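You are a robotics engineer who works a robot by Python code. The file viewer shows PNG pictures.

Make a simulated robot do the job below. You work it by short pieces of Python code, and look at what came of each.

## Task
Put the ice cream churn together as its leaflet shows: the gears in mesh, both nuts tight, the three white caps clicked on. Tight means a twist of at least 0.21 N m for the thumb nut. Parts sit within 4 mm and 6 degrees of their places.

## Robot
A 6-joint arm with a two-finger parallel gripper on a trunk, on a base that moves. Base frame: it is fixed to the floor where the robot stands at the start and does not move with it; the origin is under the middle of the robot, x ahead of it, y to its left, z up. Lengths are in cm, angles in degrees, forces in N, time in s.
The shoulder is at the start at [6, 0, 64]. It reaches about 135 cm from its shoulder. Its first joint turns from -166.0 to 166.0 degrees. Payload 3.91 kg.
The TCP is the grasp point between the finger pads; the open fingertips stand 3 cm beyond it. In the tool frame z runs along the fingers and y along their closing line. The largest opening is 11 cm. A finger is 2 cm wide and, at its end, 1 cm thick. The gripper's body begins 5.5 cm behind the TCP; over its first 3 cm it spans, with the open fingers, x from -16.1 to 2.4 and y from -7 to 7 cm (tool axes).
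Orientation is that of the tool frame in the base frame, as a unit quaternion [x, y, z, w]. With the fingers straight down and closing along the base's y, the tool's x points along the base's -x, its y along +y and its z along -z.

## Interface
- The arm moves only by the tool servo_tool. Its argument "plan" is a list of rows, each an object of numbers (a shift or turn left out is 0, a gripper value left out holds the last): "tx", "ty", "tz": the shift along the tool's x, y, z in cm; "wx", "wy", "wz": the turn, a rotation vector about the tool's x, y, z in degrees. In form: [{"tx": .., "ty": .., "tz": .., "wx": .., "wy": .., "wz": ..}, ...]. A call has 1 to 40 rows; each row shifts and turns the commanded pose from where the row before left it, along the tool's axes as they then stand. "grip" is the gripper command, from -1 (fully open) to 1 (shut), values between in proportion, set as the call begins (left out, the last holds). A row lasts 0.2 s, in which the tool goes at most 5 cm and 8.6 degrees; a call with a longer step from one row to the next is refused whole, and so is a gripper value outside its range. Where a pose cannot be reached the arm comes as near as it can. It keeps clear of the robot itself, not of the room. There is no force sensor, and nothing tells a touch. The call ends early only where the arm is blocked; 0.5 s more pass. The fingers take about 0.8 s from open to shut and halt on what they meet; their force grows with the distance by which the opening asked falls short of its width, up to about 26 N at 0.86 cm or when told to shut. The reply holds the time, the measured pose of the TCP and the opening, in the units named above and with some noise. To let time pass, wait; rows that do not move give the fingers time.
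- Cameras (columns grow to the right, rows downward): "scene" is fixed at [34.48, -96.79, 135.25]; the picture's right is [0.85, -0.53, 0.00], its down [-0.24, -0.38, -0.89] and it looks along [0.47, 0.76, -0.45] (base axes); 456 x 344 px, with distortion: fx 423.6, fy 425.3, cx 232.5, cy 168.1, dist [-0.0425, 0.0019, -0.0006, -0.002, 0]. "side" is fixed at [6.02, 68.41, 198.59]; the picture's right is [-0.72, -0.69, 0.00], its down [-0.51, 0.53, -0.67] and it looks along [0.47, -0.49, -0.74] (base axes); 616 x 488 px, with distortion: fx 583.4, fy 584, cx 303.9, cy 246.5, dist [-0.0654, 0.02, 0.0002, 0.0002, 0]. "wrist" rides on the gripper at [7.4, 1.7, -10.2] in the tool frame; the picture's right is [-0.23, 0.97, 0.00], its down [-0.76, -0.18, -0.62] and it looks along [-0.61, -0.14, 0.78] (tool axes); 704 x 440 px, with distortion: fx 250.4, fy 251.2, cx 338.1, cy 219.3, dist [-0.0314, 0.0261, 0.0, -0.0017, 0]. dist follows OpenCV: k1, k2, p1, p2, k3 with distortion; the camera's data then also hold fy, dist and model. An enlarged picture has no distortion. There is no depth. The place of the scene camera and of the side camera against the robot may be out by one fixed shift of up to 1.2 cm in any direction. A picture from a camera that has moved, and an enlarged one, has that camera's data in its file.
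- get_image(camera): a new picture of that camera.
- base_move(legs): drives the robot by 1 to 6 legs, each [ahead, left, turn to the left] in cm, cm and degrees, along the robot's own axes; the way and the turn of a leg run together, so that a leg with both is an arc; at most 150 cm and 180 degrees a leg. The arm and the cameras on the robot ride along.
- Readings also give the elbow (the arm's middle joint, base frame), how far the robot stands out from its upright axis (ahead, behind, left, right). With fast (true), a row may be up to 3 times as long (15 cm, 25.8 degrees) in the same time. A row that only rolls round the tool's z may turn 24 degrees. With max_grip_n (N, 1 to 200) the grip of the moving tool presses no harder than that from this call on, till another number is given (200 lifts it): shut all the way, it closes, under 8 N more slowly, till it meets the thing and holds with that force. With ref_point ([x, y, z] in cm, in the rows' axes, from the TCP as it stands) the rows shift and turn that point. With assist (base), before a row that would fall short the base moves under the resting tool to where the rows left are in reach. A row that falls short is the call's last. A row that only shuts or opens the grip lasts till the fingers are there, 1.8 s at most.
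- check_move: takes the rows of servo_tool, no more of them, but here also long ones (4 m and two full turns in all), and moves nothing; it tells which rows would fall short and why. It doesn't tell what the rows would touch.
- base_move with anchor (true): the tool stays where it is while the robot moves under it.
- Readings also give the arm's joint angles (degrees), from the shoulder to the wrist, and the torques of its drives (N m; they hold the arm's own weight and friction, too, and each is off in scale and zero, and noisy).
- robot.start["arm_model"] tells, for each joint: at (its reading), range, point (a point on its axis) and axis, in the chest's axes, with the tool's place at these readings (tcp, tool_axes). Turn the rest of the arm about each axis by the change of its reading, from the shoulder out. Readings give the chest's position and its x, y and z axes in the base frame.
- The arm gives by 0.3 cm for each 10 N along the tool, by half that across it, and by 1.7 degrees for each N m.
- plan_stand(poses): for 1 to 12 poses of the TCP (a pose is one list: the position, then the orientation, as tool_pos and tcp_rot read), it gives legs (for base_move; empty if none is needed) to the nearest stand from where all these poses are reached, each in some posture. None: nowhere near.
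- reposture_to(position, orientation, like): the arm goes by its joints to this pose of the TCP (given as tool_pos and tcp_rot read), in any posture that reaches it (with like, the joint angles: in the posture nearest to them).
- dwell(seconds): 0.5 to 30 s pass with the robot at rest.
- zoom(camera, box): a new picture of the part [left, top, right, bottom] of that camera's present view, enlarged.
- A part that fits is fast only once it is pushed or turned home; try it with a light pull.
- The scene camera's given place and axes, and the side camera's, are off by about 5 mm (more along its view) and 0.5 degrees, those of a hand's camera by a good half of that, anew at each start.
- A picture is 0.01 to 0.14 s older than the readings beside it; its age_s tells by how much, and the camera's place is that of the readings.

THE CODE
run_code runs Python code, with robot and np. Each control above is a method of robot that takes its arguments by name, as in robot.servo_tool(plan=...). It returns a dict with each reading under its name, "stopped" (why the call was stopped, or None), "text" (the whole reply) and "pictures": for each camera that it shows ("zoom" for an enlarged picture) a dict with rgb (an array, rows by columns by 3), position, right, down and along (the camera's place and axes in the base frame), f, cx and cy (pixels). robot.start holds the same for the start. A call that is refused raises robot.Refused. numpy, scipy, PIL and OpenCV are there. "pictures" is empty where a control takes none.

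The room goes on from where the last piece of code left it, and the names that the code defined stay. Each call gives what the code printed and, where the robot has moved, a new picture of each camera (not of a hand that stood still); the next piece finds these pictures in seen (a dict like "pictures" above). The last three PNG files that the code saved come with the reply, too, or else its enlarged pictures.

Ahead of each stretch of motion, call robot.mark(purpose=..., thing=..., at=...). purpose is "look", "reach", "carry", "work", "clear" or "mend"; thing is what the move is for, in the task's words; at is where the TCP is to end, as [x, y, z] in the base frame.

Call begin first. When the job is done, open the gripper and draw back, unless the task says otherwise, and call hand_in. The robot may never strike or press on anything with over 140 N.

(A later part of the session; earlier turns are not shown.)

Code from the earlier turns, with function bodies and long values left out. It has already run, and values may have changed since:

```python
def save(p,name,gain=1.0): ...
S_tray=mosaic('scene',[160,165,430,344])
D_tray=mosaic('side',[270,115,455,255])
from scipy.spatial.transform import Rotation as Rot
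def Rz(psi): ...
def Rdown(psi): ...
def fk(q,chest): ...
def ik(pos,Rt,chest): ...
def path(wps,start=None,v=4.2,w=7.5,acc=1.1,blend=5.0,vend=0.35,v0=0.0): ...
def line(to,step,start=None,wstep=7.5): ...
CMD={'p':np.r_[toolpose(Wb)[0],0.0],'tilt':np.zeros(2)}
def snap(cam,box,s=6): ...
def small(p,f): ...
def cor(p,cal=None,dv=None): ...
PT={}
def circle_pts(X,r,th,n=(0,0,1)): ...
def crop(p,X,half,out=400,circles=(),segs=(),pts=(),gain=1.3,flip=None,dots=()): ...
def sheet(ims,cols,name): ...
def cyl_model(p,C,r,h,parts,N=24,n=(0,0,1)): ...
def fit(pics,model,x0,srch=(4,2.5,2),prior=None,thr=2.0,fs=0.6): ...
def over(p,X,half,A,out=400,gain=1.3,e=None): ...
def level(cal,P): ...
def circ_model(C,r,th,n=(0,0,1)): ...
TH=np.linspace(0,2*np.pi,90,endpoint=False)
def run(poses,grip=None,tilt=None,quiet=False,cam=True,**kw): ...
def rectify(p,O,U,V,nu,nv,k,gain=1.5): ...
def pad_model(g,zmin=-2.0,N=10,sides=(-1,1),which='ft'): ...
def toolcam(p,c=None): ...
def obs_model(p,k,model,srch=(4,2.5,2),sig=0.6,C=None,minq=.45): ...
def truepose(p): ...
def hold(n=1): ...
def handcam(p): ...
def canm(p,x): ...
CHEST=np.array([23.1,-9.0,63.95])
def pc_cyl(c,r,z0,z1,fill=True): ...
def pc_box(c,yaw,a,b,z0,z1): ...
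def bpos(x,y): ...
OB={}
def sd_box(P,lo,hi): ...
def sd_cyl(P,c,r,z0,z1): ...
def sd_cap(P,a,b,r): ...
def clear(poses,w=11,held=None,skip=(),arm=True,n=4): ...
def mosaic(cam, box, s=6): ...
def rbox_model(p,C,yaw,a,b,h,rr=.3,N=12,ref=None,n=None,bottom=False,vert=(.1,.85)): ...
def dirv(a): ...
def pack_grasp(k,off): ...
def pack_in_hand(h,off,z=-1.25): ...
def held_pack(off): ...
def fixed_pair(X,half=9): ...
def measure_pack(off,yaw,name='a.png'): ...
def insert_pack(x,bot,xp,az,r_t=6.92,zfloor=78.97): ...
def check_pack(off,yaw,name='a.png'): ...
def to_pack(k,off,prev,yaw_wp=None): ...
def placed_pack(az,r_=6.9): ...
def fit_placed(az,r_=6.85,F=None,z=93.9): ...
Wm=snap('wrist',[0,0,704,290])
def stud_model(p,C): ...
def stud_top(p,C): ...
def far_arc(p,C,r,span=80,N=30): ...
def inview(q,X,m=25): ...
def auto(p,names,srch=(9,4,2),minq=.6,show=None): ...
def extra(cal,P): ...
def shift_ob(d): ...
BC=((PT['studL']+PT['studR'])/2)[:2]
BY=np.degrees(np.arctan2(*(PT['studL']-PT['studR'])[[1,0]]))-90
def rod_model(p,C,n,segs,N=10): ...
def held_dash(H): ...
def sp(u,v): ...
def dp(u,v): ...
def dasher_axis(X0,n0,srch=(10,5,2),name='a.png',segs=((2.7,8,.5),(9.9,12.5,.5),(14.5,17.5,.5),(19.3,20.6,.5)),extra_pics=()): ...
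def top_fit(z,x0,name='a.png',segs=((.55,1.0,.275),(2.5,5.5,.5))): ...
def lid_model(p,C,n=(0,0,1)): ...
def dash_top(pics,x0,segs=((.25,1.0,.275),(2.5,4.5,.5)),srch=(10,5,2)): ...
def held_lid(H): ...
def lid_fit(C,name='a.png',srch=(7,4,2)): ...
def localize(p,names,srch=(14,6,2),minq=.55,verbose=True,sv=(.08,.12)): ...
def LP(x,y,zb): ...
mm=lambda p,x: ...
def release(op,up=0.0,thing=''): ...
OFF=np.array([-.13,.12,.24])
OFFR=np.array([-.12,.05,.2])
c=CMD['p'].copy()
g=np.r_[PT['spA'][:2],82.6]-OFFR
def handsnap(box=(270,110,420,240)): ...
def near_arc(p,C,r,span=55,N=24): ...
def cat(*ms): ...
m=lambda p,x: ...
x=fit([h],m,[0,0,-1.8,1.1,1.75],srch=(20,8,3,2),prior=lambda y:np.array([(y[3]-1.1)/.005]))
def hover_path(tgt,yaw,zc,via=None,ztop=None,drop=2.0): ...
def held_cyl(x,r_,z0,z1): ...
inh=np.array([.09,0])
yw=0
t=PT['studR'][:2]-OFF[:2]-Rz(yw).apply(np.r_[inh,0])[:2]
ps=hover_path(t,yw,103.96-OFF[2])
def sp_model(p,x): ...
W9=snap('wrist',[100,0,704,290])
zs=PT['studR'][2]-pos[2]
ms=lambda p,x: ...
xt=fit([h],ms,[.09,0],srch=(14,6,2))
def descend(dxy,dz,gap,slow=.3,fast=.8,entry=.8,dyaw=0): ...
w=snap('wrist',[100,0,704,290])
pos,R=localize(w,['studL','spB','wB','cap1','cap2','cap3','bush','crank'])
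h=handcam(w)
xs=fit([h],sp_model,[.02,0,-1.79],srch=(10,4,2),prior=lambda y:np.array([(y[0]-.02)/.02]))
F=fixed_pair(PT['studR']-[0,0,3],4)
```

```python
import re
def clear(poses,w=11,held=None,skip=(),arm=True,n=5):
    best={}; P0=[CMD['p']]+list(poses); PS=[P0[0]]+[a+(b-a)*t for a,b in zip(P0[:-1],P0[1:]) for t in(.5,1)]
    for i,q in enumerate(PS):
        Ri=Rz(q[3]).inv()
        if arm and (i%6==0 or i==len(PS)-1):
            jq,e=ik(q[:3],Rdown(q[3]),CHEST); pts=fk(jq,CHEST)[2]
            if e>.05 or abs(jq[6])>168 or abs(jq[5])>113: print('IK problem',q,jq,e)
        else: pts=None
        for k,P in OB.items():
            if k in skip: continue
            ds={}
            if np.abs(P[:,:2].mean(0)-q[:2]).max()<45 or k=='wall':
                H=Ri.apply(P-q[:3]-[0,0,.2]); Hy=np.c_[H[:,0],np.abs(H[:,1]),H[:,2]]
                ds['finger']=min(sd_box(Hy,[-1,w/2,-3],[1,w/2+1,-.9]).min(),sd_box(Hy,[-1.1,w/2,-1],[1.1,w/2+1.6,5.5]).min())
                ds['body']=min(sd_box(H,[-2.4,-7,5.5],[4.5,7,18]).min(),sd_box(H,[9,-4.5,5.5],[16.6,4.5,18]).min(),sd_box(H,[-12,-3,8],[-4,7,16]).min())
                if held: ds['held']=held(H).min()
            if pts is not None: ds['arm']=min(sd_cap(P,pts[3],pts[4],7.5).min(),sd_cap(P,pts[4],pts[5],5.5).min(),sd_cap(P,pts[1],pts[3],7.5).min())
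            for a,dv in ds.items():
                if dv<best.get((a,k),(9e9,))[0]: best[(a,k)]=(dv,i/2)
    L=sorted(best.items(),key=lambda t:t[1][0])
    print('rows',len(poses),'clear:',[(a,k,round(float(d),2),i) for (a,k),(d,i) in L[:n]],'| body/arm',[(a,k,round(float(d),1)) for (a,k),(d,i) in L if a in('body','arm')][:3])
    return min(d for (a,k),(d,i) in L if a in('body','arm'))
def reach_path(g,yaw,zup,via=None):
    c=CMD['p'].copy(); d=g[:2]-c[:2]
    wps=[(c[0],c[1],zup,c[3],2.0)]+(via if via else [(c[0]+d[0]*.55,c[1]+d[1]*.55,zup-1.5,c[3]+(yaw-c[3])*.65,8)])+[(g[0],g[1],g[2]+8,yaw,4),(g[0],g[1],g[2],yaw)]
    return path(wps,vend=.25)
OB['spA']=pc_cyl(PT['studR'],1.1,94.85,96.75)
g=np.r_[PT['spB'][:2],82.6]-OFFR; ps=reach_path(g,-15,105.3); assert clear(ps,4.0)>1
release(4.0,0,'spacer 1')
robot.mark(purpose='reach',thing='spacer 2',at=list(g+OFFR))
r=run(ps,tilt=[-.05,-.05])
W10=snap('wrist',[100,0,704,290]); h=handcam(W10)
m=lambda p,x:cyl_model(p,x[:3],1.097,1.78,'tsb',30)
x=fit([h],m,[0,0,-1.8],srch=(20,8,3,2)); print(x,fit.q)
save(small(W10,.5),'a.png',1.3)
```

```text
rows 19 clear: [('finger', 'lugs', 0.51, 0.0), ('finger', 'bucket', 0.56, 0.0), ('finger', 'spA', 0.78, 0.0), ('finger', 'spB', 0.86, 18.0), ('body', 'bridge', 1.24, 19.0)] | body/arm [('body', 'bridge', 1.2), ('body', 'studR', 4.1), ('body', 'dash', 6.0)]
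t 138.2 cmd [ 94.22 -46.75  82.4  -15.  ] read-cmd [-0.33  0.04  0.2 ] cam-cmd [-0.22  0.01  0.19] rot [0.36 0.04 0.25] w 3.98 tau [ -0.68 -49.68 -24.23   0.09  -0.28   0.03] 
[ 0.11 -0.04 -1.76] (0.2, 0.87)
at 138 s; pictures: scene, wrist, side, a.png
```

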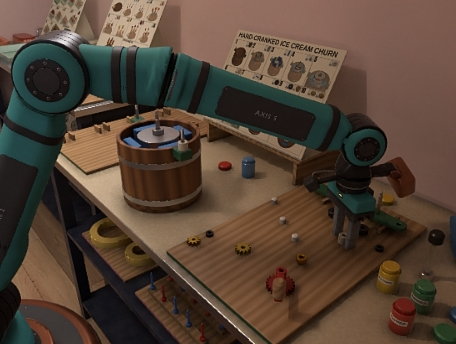

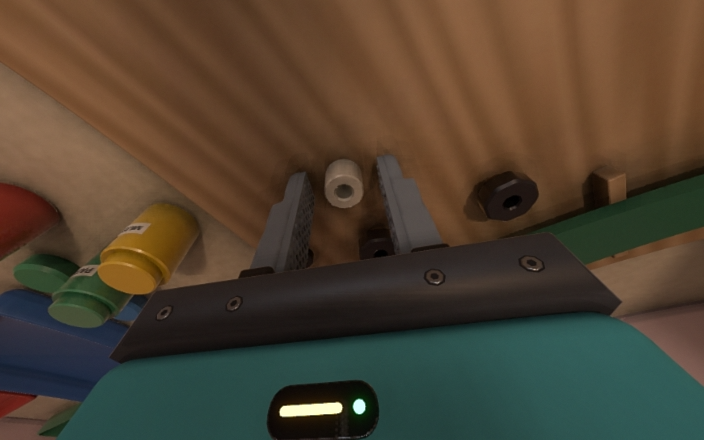

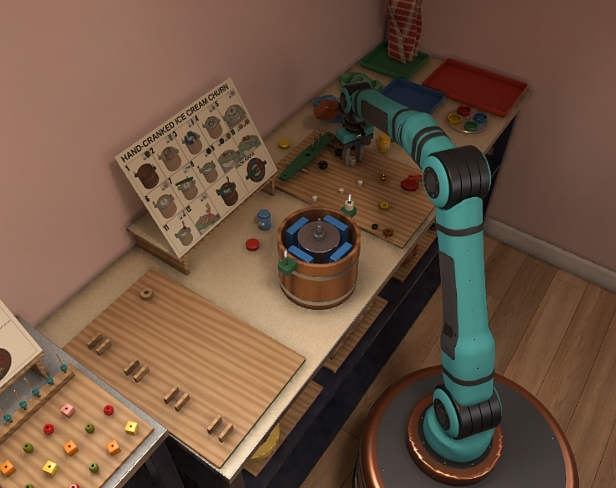

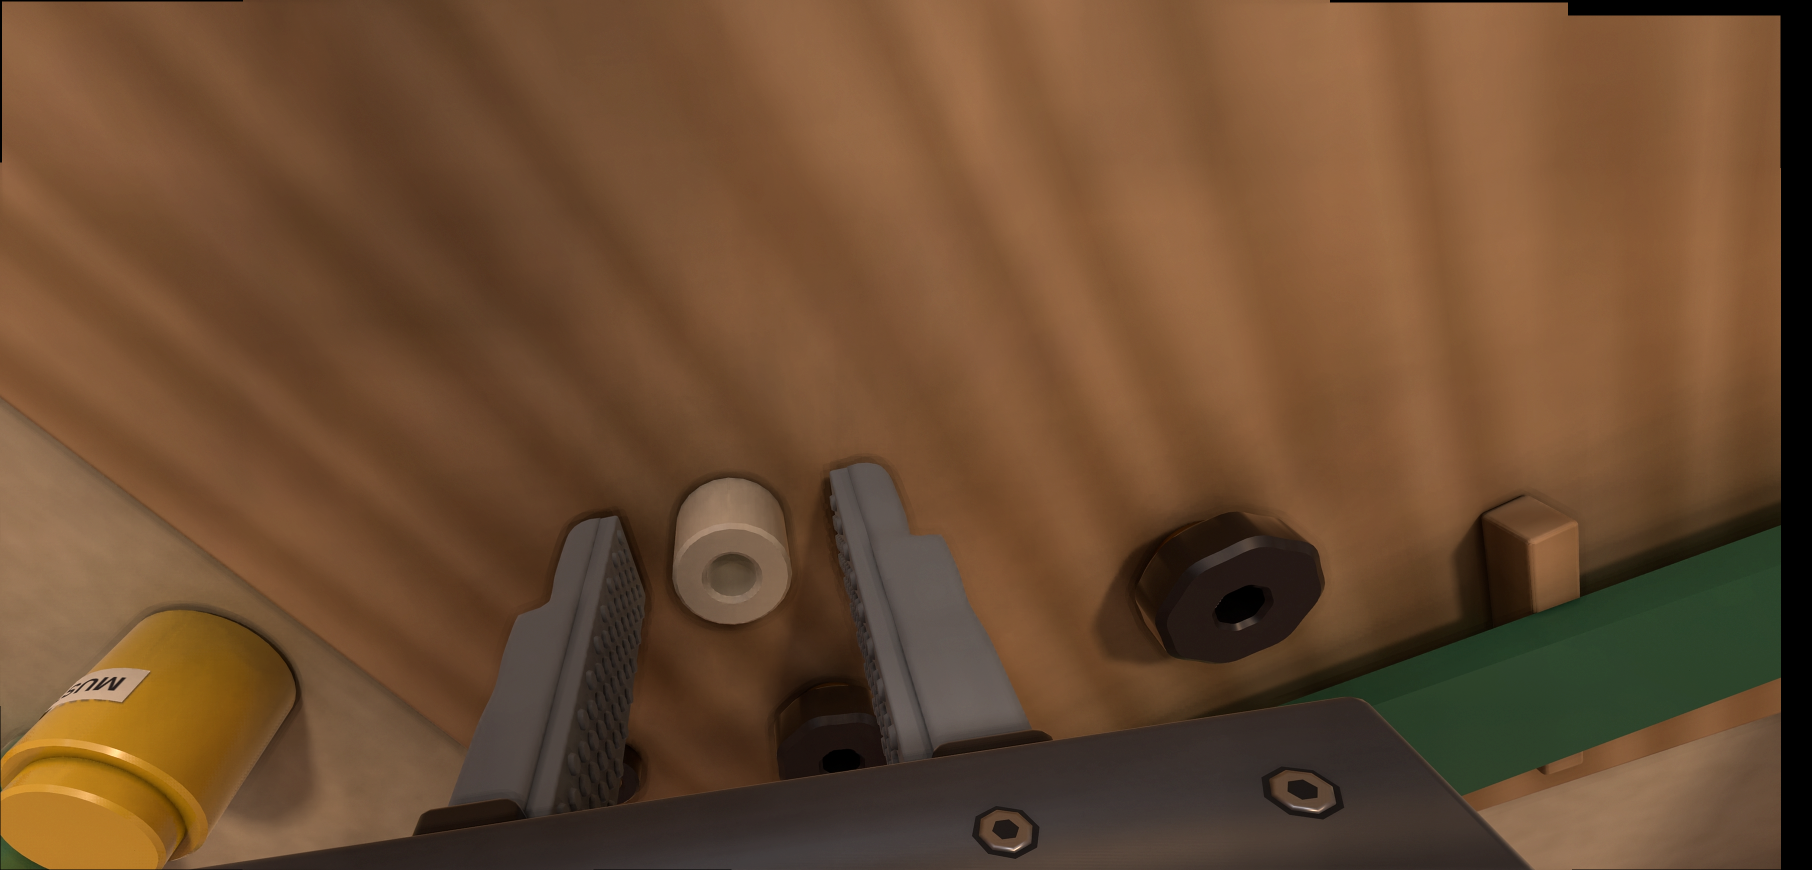

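```python
r=run(hold(),grip=0)
inh=np.array([.05,0]); yw=-10
t=PT['studL'][:2]-np.array([-.09,.13])-Rz(yw).apply(np.r_[inh,0])[:2]
ps=hover_path(t,yw,103.96-.2,via=[(84,-27,106.8,-12,9)]); assert clear(ps,2.2,held_cyl(inh,1.1,-3.66,-1.76),skip=['spB'],n=6)>1
robot.mark(purpose='carry',thing='spacer 2, onto the left stud',at=[*PT['studL'][:2],98.45])
r=run(ps)
def stud_in_hand(h,zs,x0,L=4.92):
    ms=lambda p,x:cat(rod_model(p,np.r_[x,zs],[0,0],[(2.5,4.6,.395)],14),near_arc(p,np.r_[x,zs-L],.395,70,16))
    x=fit([h],ms,x0,srch=(12,5,2),thr=1.0); return x,ms(h,x)[0]
W11=snap('wrist',[0,0,704,290]); pos,R=localize(W11,['studR','spB'][:1]+['wB','cap1','cap2','cap3','bush','crank']); h=handcam(W11)
xs=fit([h],sp_model,[.05,0,-1.76],srch=(10,4,2),prior=lambda y:np.array([(y[2]+1.76)/.02])); print('spacer',xs,fit.q)
zs=PT['studL'][2]-pos[2]; xt,A=stud_in_hand(h,zs,[.05,0]); print('stud',xt,zs,fit.q,'from map',Rz(-yw).apply(PT['studL']-pos))
F=fixed_pair(PT['studL']+[0,0,1],4)
sheet([over(h,[0,0,-4.5],3.3,np.vstack([sp_model(h,xs)[0],A]),660,1.2)]+[crop(cor(p),PT['studL']+[0,0,.5],3,660,gain=1.5) for p in F],3,'a.png')
```

```text
t 138.8 cmd [ 94.22 -46.75  82.4  -15.  ] read-cmd [-0.34  0.02  0.15] cam-cmd [-0.2   0.01  0.25] rot [ 0.28 -0.25 -0.21] w 2.07 tau [ -0.33 -49.82 -24.79   0.25  -0.38   0.03] 
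rows 24 clear: [('held', 'studL', 0.49, 24.0), ('body', 'bridge', 1.24, 0.0), ('finger', 'studL', 1.28, 24.0), ('finger', 'nutB', 2.77, 0.0), ('held', 'nutB', 2.79, 0.0), ('finger', 'dash', 3.18, 18.5)] | body/arm [('body', 'bridge', 1.2), ('body', 'jars', 6.5), ('body', 'nutB', 7.2)]
t 144.7 cmd [ 69.89   7.04 103.76 -10.  ] read-cmd [-0.11  0.16  0.21] cam-cmd [-0.02  0.13  0.18] rot [-0.15 -0.01 -0.4 ] w 2.07 tau [  0.19 -16.84 -24.93  -0.07  -0.34  -0.04] 
loc ['studR', 'cap2', 'cap3', 'bush', 'crank'] res 0.5 pos-cmd [-0.04  0.1   0.2 ] rot [-0.16 -0.03 -0.36]
spacer [ 0.08 -0.01 -1.63] (0.31, 0.56)
stud [-0.01  0.04] -4.158964758684903 (0.51, 0.59) from map [-0.    0.02 -4.16]
at 145 s; pictures: scene, wrist, side, a.png
```

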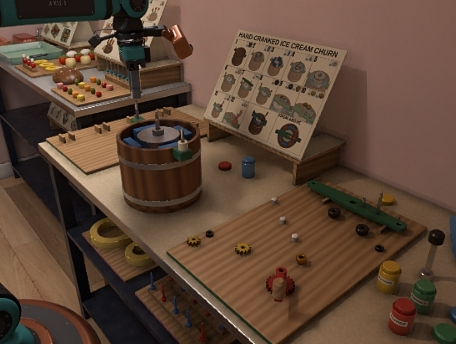

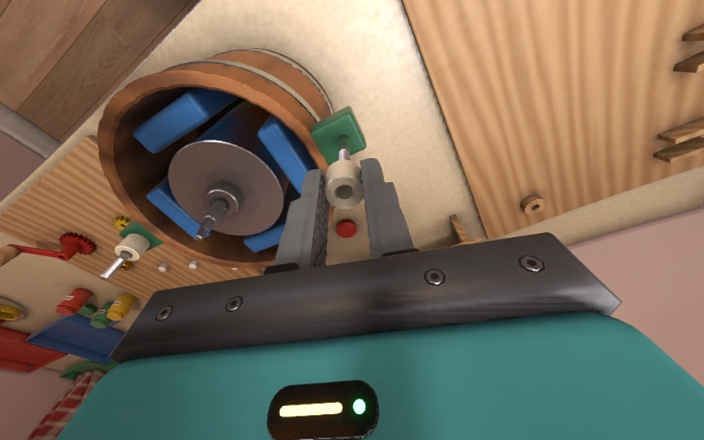

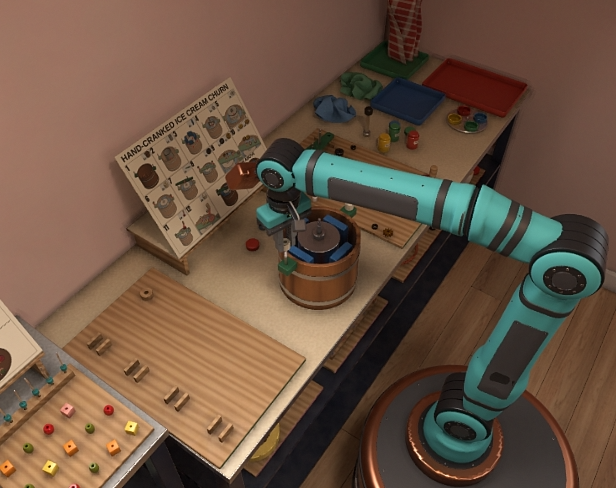

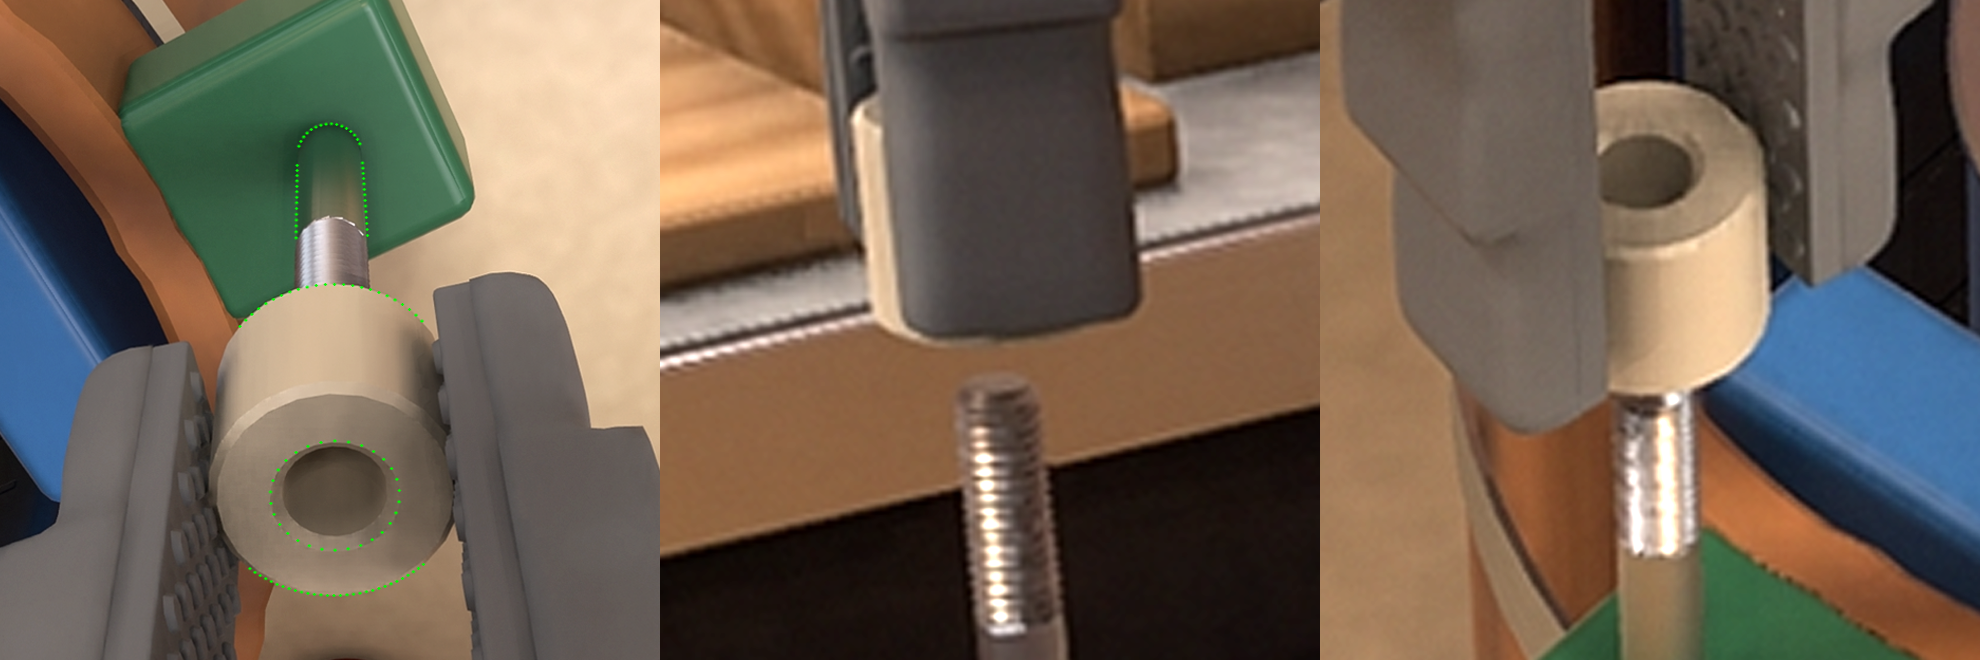

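```python
r=run(descend([-.06,.05],-5.62,.65))
w=snap('wrist',[0,0,704,290]); pos,R=localize(w,['studR','cap1','cap2','cap3','bush','crank']); h=handcam(w)
xs=fit([h],sp_model,xs,srch=(10,4,2),prior=lambda y:np.array([(y[0]-.08)/.02])); print('spacer',xs,fit.q,'bottom z',pos[2]+xs[2]-1.85)
F=fixed_pair(PT['studL']-[0,0,3],4)
sheet([over(h,[0,0,-2],3.3,sp_model(h,xs)[0],500,1.2)]+[crop(cor(p),PT['studL']-[0,0,3.5],3,500,gain=1.5) for p in F],3,'a.png')
# the bridge, seen from above in three views
az=np.degrees(np.arctan2(*(PT['bh2']-PT['bh1'])[[1,0]])); print('bridge azimuth',az)
U=np.r_[dirv(az),0]; V=np.r_[dirv(az-90),0]; ims=[]
for p in (S_tray,D_tray,Wm):
    im=rectify(cor(p),PT['bh0']-15*U-3.5*V,U,V,30,7,60,2.2)
    for xx in(-12.2,0,12.2,2.75,6.75): im[::5,int((xx+15)*60)]=(255,255,0)
    for yy in(-2,0,2): im[int((yy+3.5)*60),::8]=(255,255,0)
    ims.append(im)
sheet(ims,1,'b.png')
```

```text
t 147.9 cmd [ 69.83   7.09  98.14 -10.  ] read-cmd [-0.07  0.09  0.27] cam-cmd [-0.05  0.1   0.22] rot [-0.11 -0.02 -0.38] w 2.07 tau [ -1.03 -16.76 -24.52  -0.06  -0.3    0.1 ] 
loc ['crank'] res 0.1 pos-cmd [-0.04  0.09  0.24] rot [-0.2  -0.09 -0.37]
spacer [ 0.07 -0.01 -1.62] (0.38, 0.52) bottom z 94.90631230582477
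bridge azimuth -81.62025617363182
at 148 s; pictures: scene, wrist, side, a.png, b.png
```

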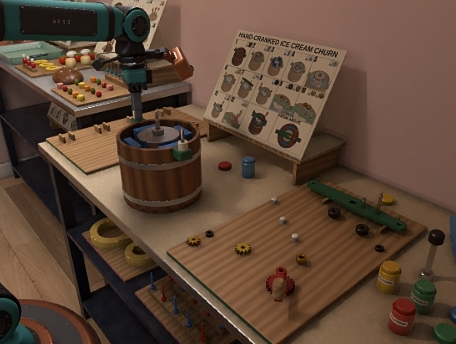

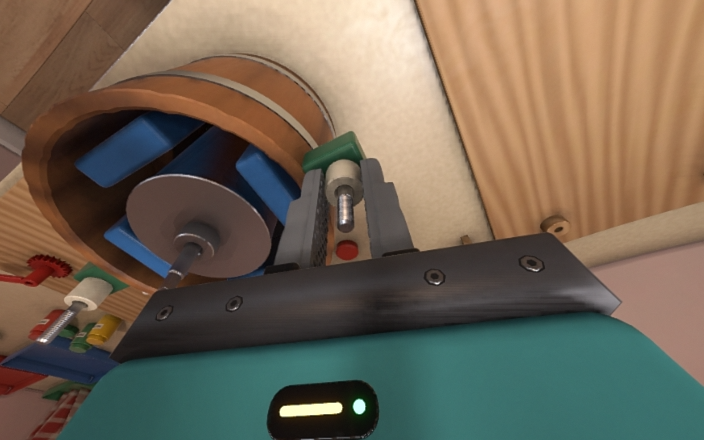

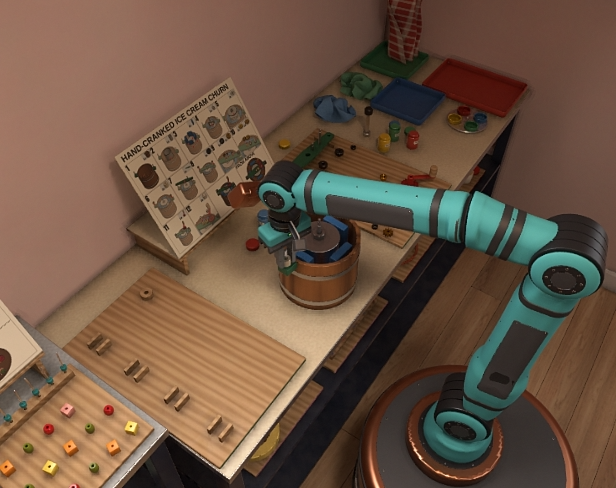

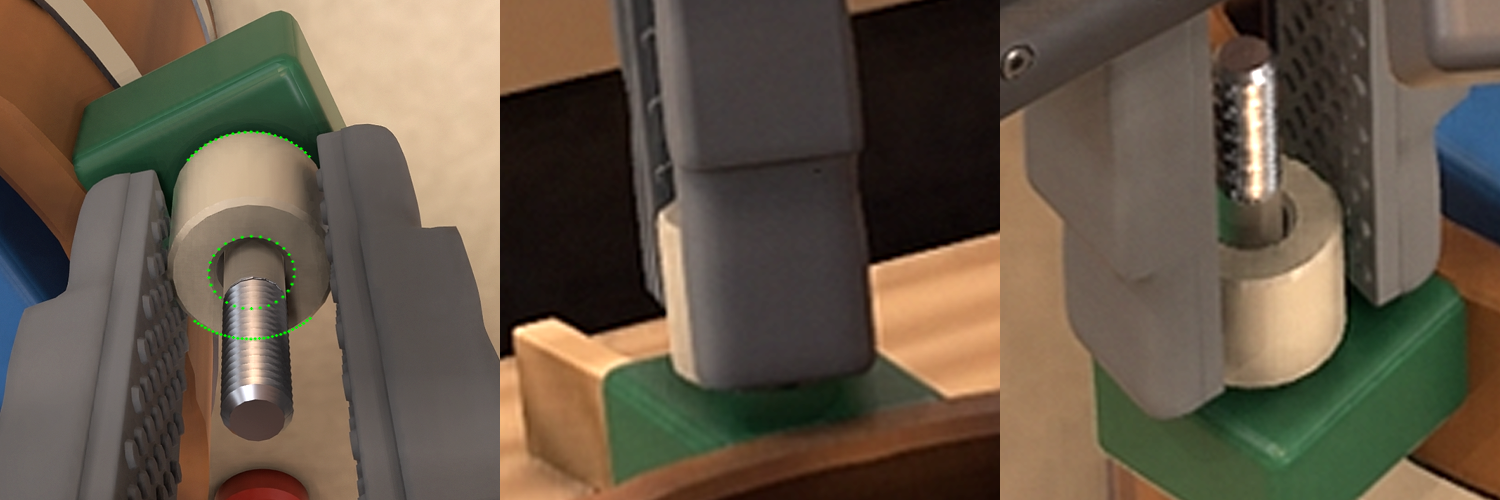

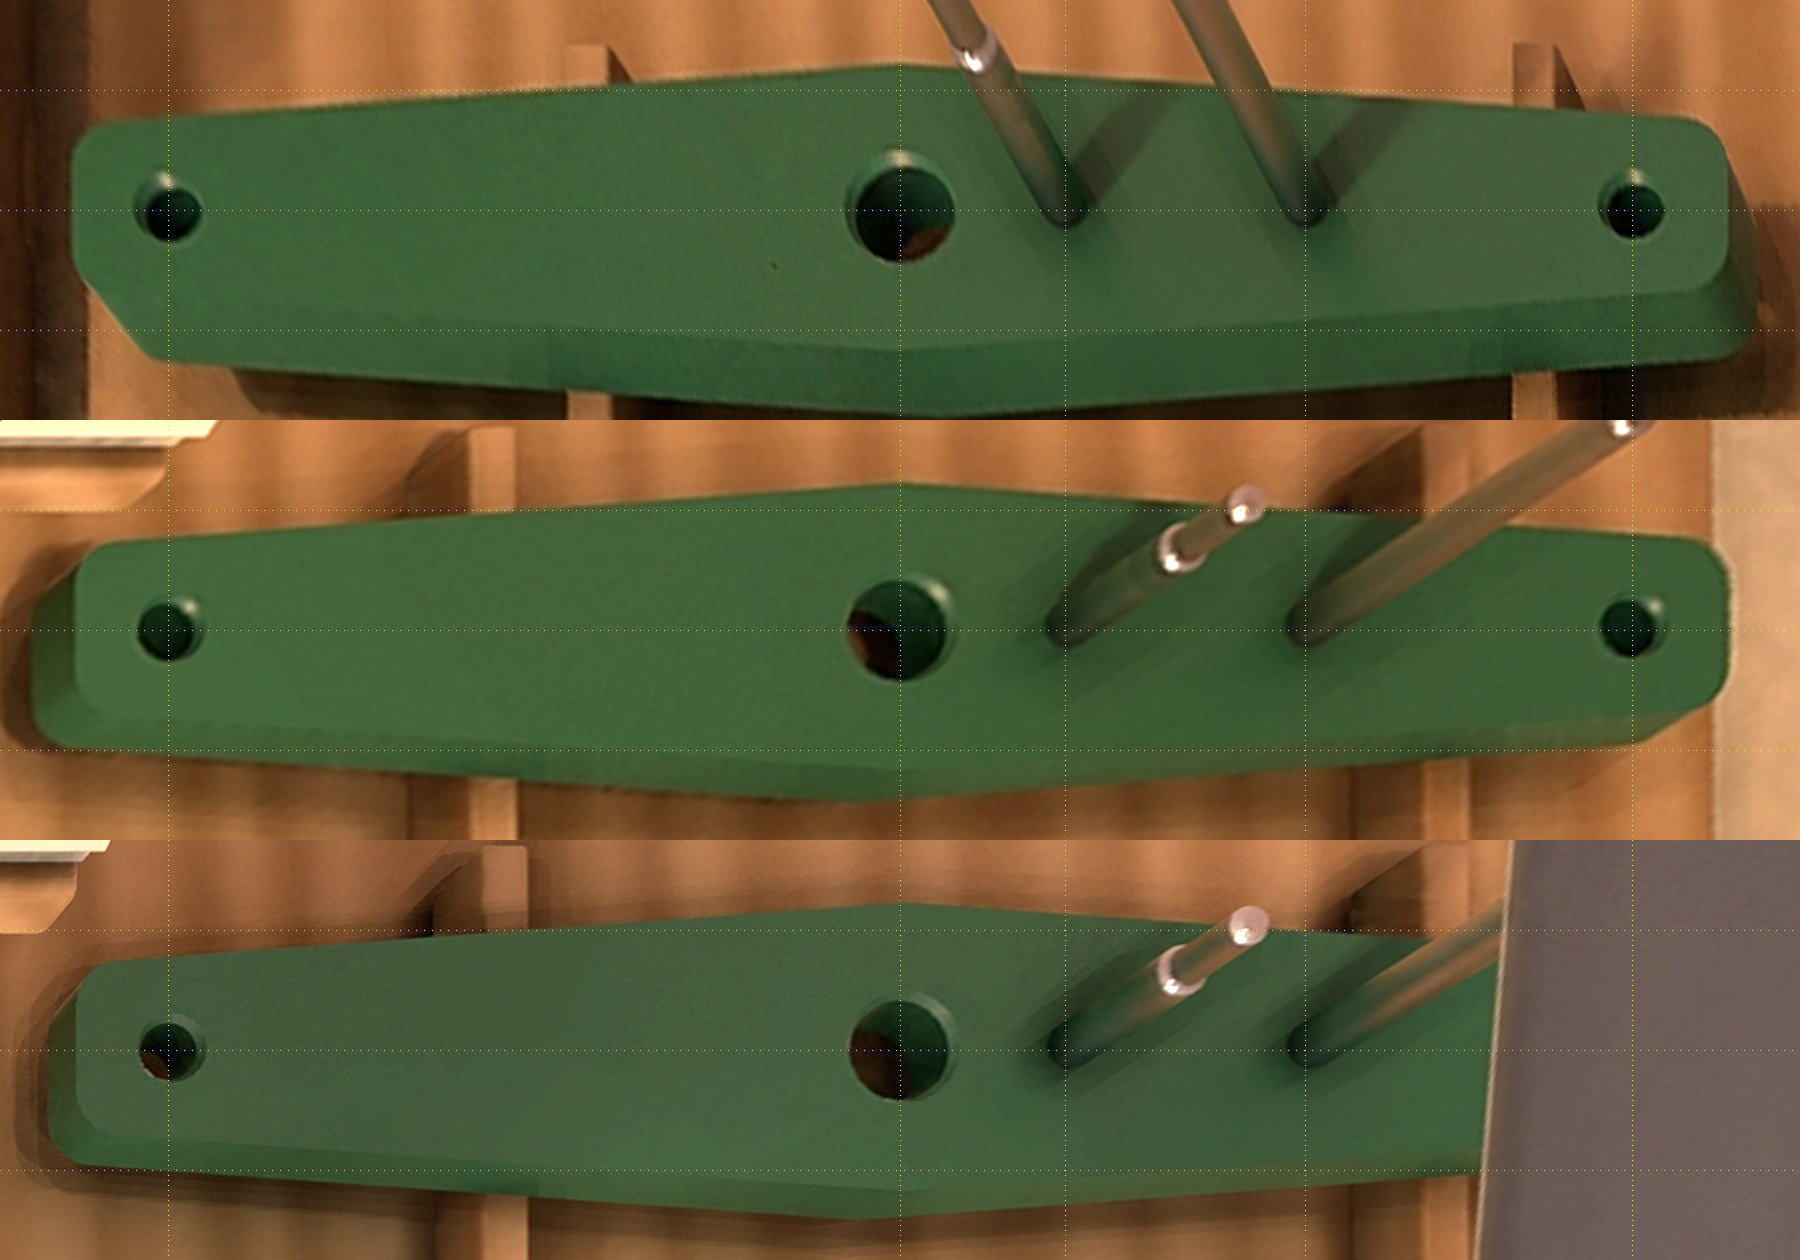

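```python
OB['spB']=pc_cyl(PT['studL'],1.1,94.85,96.75)
gb=PT['bh0'][:2]+.15*dirv(-81.62); OFFB=np.array([-.2,.03,.18])
g=np.r_[gb,82.75]-OFFB; ps=reach_path(g,-81.62,106.5,via=[(88,-20,103.5,-62,10)]); print(clear(ps,6.0,n=7))
release(6.0,0,'spacer 2')
robot.mark(purpose='reach',thing='the bridge',at=list(g+OFFB))
r=run(ps,tilt=[-.1,-.05])
W12=snap('wrist',[200,0,500,280]); h=handcam(W12)
def bridge_model(p,x,parts='ce',xr=((-7,-1.6),)):
    """x: centre (3), yaw of the pin end, optional pitch, roll"""
    R=Rz(x[3])*(Rot.from_rotvec([x[5],x[4],0],degrees=True) if len(x)>4 else Rot.identity()); n=R.apply([0,0,1]); ms=[]
    if 'c' in parts: ms.append(circ_model(x[:3],.95,TH[::2],n))
    if 'h' in parts:
        for s_ in(-1,1): ms.append(circ_model(x[:3]+R.apply([12.2*s_,0,0]),.57,TH[::4],n))
    if 'e' in parts:
        v=Rz(np.round(x[3]/10)*10).inv().apply(np.array(p['position'])-x[:3])
        for a,b in xr:
            X=np.linspace(a,b,16)
            for s_ in(-1,1):
                z=-.8 if v[1]*s_>3.5 else 0
                f_=lambda X:x[:3]+R.apply(np.c_[X,s_*(2.4-np.abs(X)/13.8),np.full(len(X),z)])
                ms.append((f_(X),f_(X+1e-3),np.tile(R.apply([0,s_,0]),(len(X),1))))
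    return cat(*ms)
x=fit([h],bridge_model,[-.15,0,-1.75,0],srch=(20,8,3,2),thr=1); print(x,fit.q)
save(over(h,[-1,0,-1.75],6,bridge_model(h,x)[0],900,1.8),'a.png')
```

```text
rows 24 clear: [('finger', 'bucket', 0.53, 0.0), ('finger', 'bridge', 0.64, 23.0), ('finger', 'lugs', 0.76, 0.0), ('finger', 'nutA', 0.95, 24.0), ('finger', 'p4', 1.34, 0.0), ('finger', 'spB', 1.83, 0.0), ('body', 'bridge', 2.25, 24.0)] | body/arm [('body', 'bridge', 2.2), ('body', 'leaflet', 3.2), ('body', 'studL', 4.0)]
2.245517606322426
t 154.5 cmd [105.76 -38.42  82.57 -81.62] read-cmd [-0.09 -0.05  0.19] cam-cmd [-0.24 -0.07  0.03] rot [-0.08  0.07  0.04] w 5.95 tau [ -0.56 -56.85 -24.85  -0.01  -0.07   0.14] 
[-0.13 -0.04 -1.66  0.12] (0.15, 0.57)
at 155 s; pictures: scene, wrist, side, a.png
```

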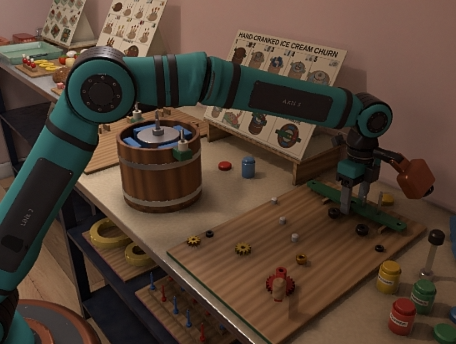

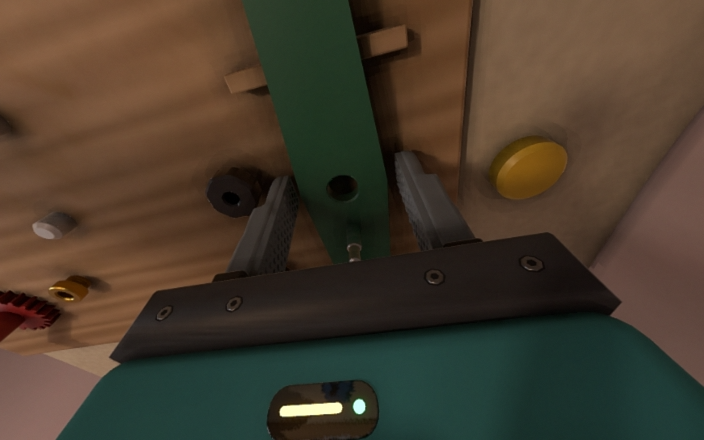

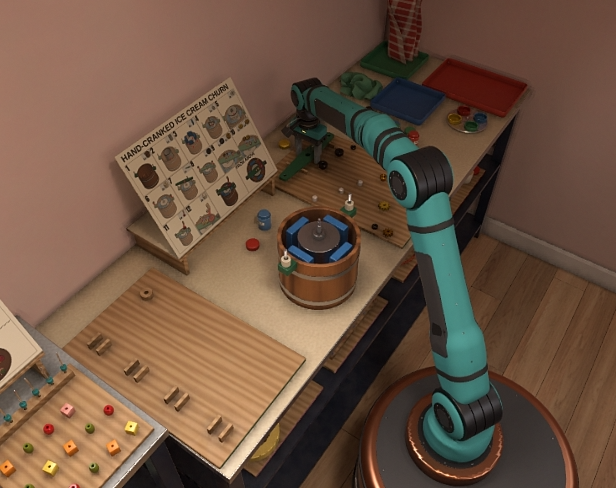

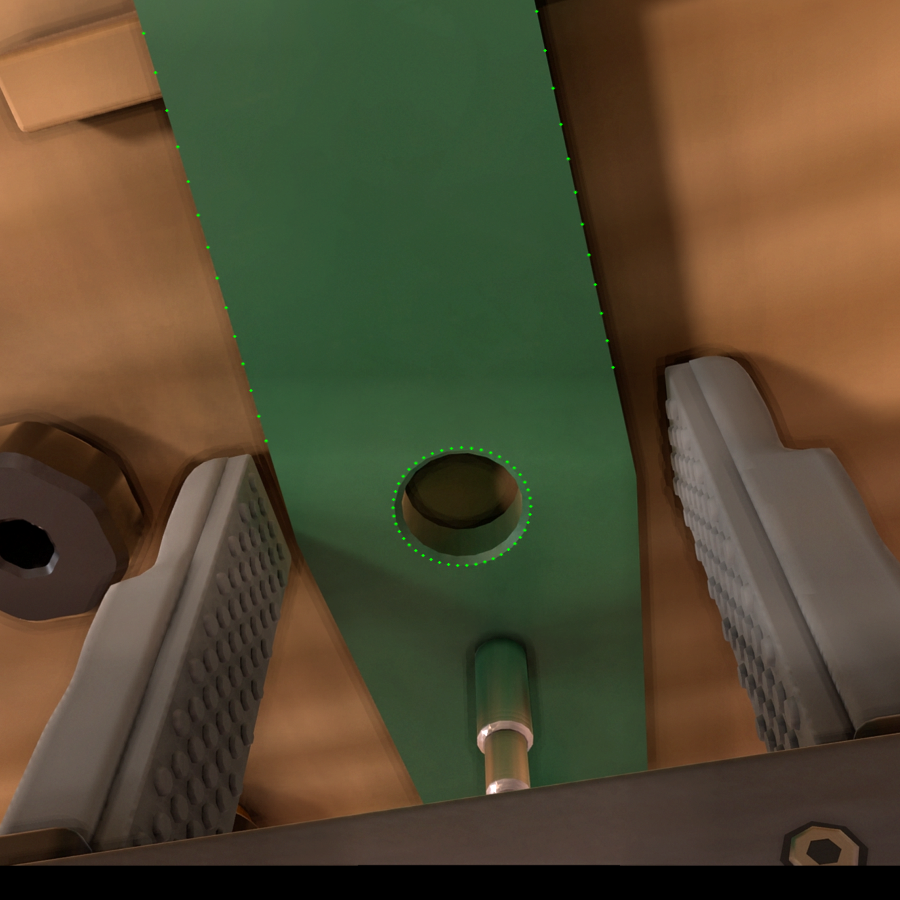

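```python
r=run(hold(),grip=0)
robot.mark(purpose='carry',thing='the bridge, onto the studs and the dasher shaft',at=[70.65,-5.1,99.2])
c=CMD['p'].copy()
r=run(path([(c[0],c[1],c[2]+2,c[3],1),(c[0]-1.5,c[1]-.5,c[2]+4.5,c[3])],v=1.6,acc=.5,v0=.2))
def bridge_fit(x0,name='a.png',srch=(8,4,2)):
    F=fixed_pair(np.array(x0[:3]),16); pics=[cor(p) for p in F]
    m=lambda p,x:bridge_model(p,x,'he',xr=((-12.8,-3),(3,12.8)))
    x=fit(pics,m,x0,srch=srch,thr=1.5,prior=lambda y:np.array([y[5]/.3])); print('bridge',x,fit.q)
    sheet([over(p,x[:3],15,m(p,x)[0],950,1.7) for p in pics],2,name); return x,pics
w,h=handsnap((200,0,500,280)); xb=fit([h],bridge_model,[-.13,0,-1.66,0.1,0,0],srch=(14,6,3,2),thr=1,prior=lambda y:np.array([y[5]/.2,(y[2]+1.66)/.02])); print('in hand',xb,fit.q)
x,pics=bridge_fit(np.r_[CMD['p'][:3]+OFFB+Rz(-81.62).apply([-.13,0,-1.66]),-81.5,0,0])
```

```text
t 155.5 cmd [105.76 -38.42  82.57 -81.62] read-cmd [-0.17  0.02  0.28] cam-cmd [-0.1   0.03  0.14] rot [-0.11  0.01 -0.09] w 4.76 tau [  0.04 -58.51 -25.82   0.01  -0.36  -0.08] 
t 157.2 cmd [104.26 -38.92  87.07 -81.62] read-cmd [-0.1   0.06  0.12] cam-cmd [-0.07 -0.03  0.17] rot [-0.01  0.11 -0.04] w 4.76 tau [ -0.48 -60.5  -28.84  -0.09  -0.12   0.09] 
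in hand [ 0.01 -0.01 -1.7   0.08  0.22  0.01] (0.12, 0.56)
bridge [104.24 -38.72  85.4  -81.52   0.06  -0.22] (0.1, 0.69)
at 157 s; pictures: scene, wrist, side, a.png
```

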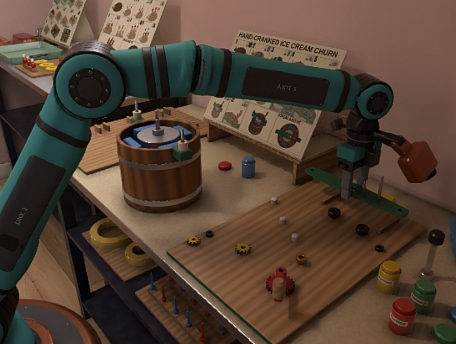

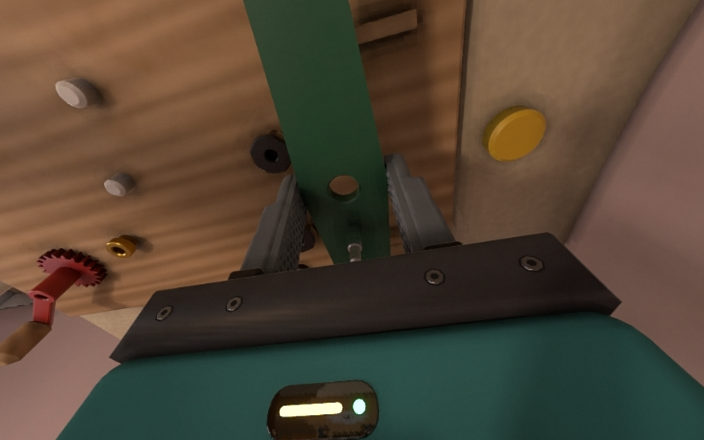

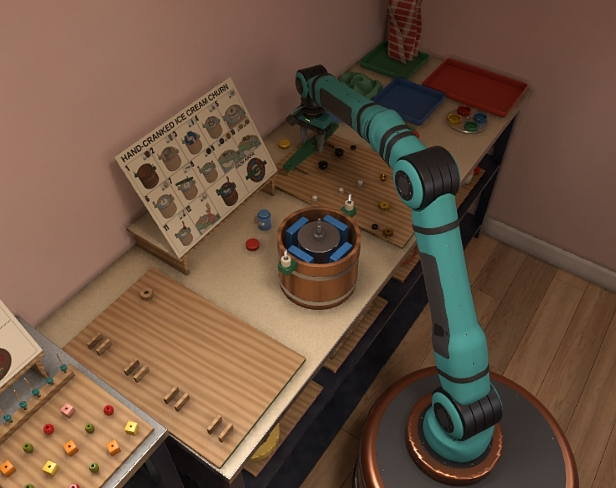

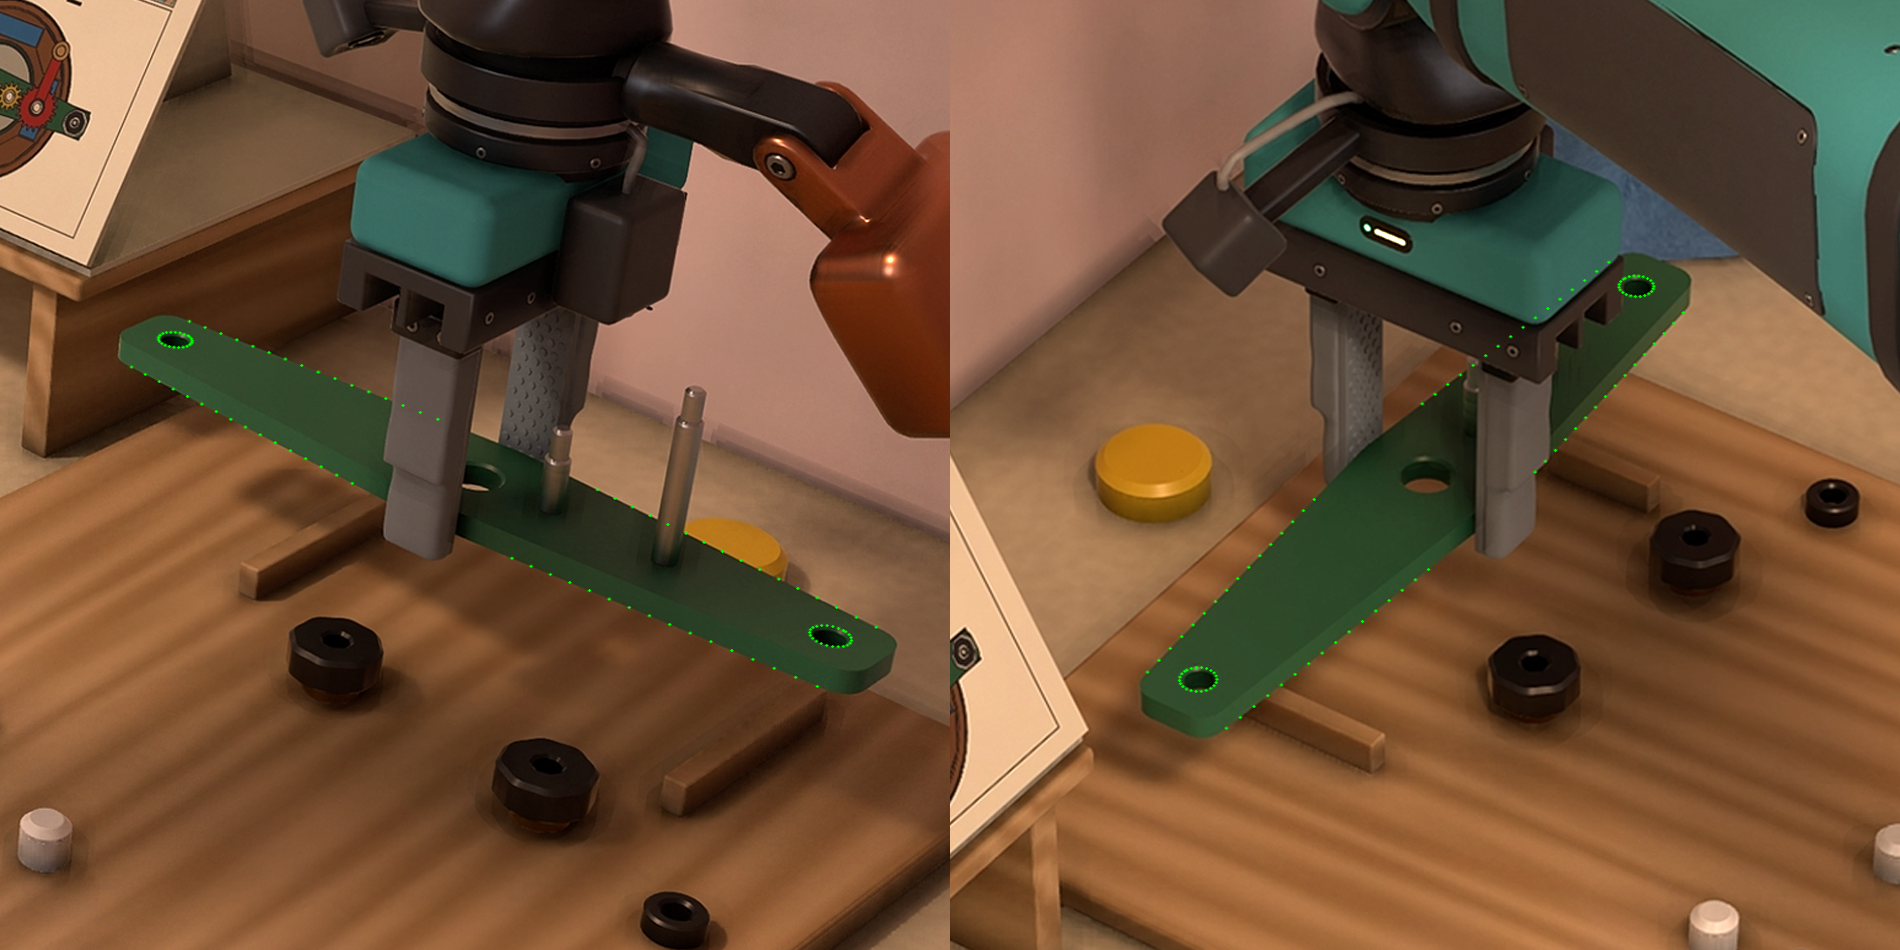

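```python
def held_bridge(H): return np.minimum(sd_box(H,[-13.8,-2.4,-2.5],[13.8,2.4,-1.7]),sd_cyl(H,[6.75,0],.4,-2,4.2))
c=CMD['p'].copy(); yw=BY-90-.08; t=BC-np.array([-.08,.14])-Rz(yw).apply([-.06,0,0])[:2]
ps=path([(93,-39,99,-83,8),(81,-24,105.3,yw,8),(t[0],t[1],105,yw,1.8),(t[0],t[1],102.6,yw)],acc=.7,v=3.4,vend=.2)
assert clear(ps,4.8,held_bridge,skip=['bridge'],n=8)>1
r=run(ps)
x,pics=bridge_fit(np.r_[CMD['p'][:3]+[-.08,.14,.1]+Rz(yw).apply([-.06,0,-1.7]),yw+.08,0,0])
R_=Rz(x[3])*Rot.from_rotvec([x[5],x[4],0],degrees=True)
for k,s_ in(('studL',-1),('studR',1)): print(k,'hole',x[:3]+R_.apply([12.2*s_,0,0]),'stud',PT[k])
W13=snap('wrist',[0,0,704,290]); pos,R=localize(W13,['cap1','cap2','cap3','bush','crank','wB']); h=handcam(W13)
xb=fit([h],bridge_model,[0,0,-1.7,0.1,0,0],srch=(14,6,3,2),thr=1,prior=lambda y:np.array([y[5]/.2,(y[2]+1.68)/.02])); print('in hand',xb,fit.q,'world',pos+R.apply(xb[:3]*[-1,1,-1]))
save(over(h,[-1,0,-1.75],6,bridge_model(h,xb)[0],800,1.5),'b.png')
```

```text
rows 23 clear: [('held', 'dash', -0.2, 23.0), ('held', 'studR', 0.49, 23.0), ('held', 'studL', 0.49, 23.0), ('finger', 'dash', 1.79, 21.5), ('held', 'leaflet', 2.36, 2.0), ('finger', 'studR', 2.85, 16.0), ('finger', 'nutA', 3.38, 0.0), ('held', 'spA', 3.55, 23.0)] | body/arm [('body', 'leaflet', 5.3), ('body', 'jars', 5.9), ('body', 'dash', 7.8)]
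t 162.6 cmd [ 70.71  -5.2  102.6  -86.43] read-cmd [-0.08  0.17  0.36] cam-cmd [-0.16  0.12  0.29] rot [-0.14 -0.08  0.02] w 4.76 tau [ -0.16 -16.05 -27.97  -0.18  -0.14  -0.04] 
bridge [ 70.66  -4.93 101.16 -86.28  -0.03   0.01] (0.12, 0.76)
studL hole [ 69.87   7.25 101.16] stud [69.85  7.16 99.8 ]
studR hole [ 71.45 -17.1  101.17] stud [ 71.4  -17.16  99.8 ]
loc ['cap1'] res 0.3 pos-cmd [-0.1   0.21  0.24] rot [-0.11 -0.17  0.12]
in hand [ 0.01 -0.02 -1.79 -0.01  1.32 -0.  ] (0.45, 0.65) world [ 70.59  -5.   101.05]
at 163 s; pictures: scene, wrist, side, a.png, b.png
```

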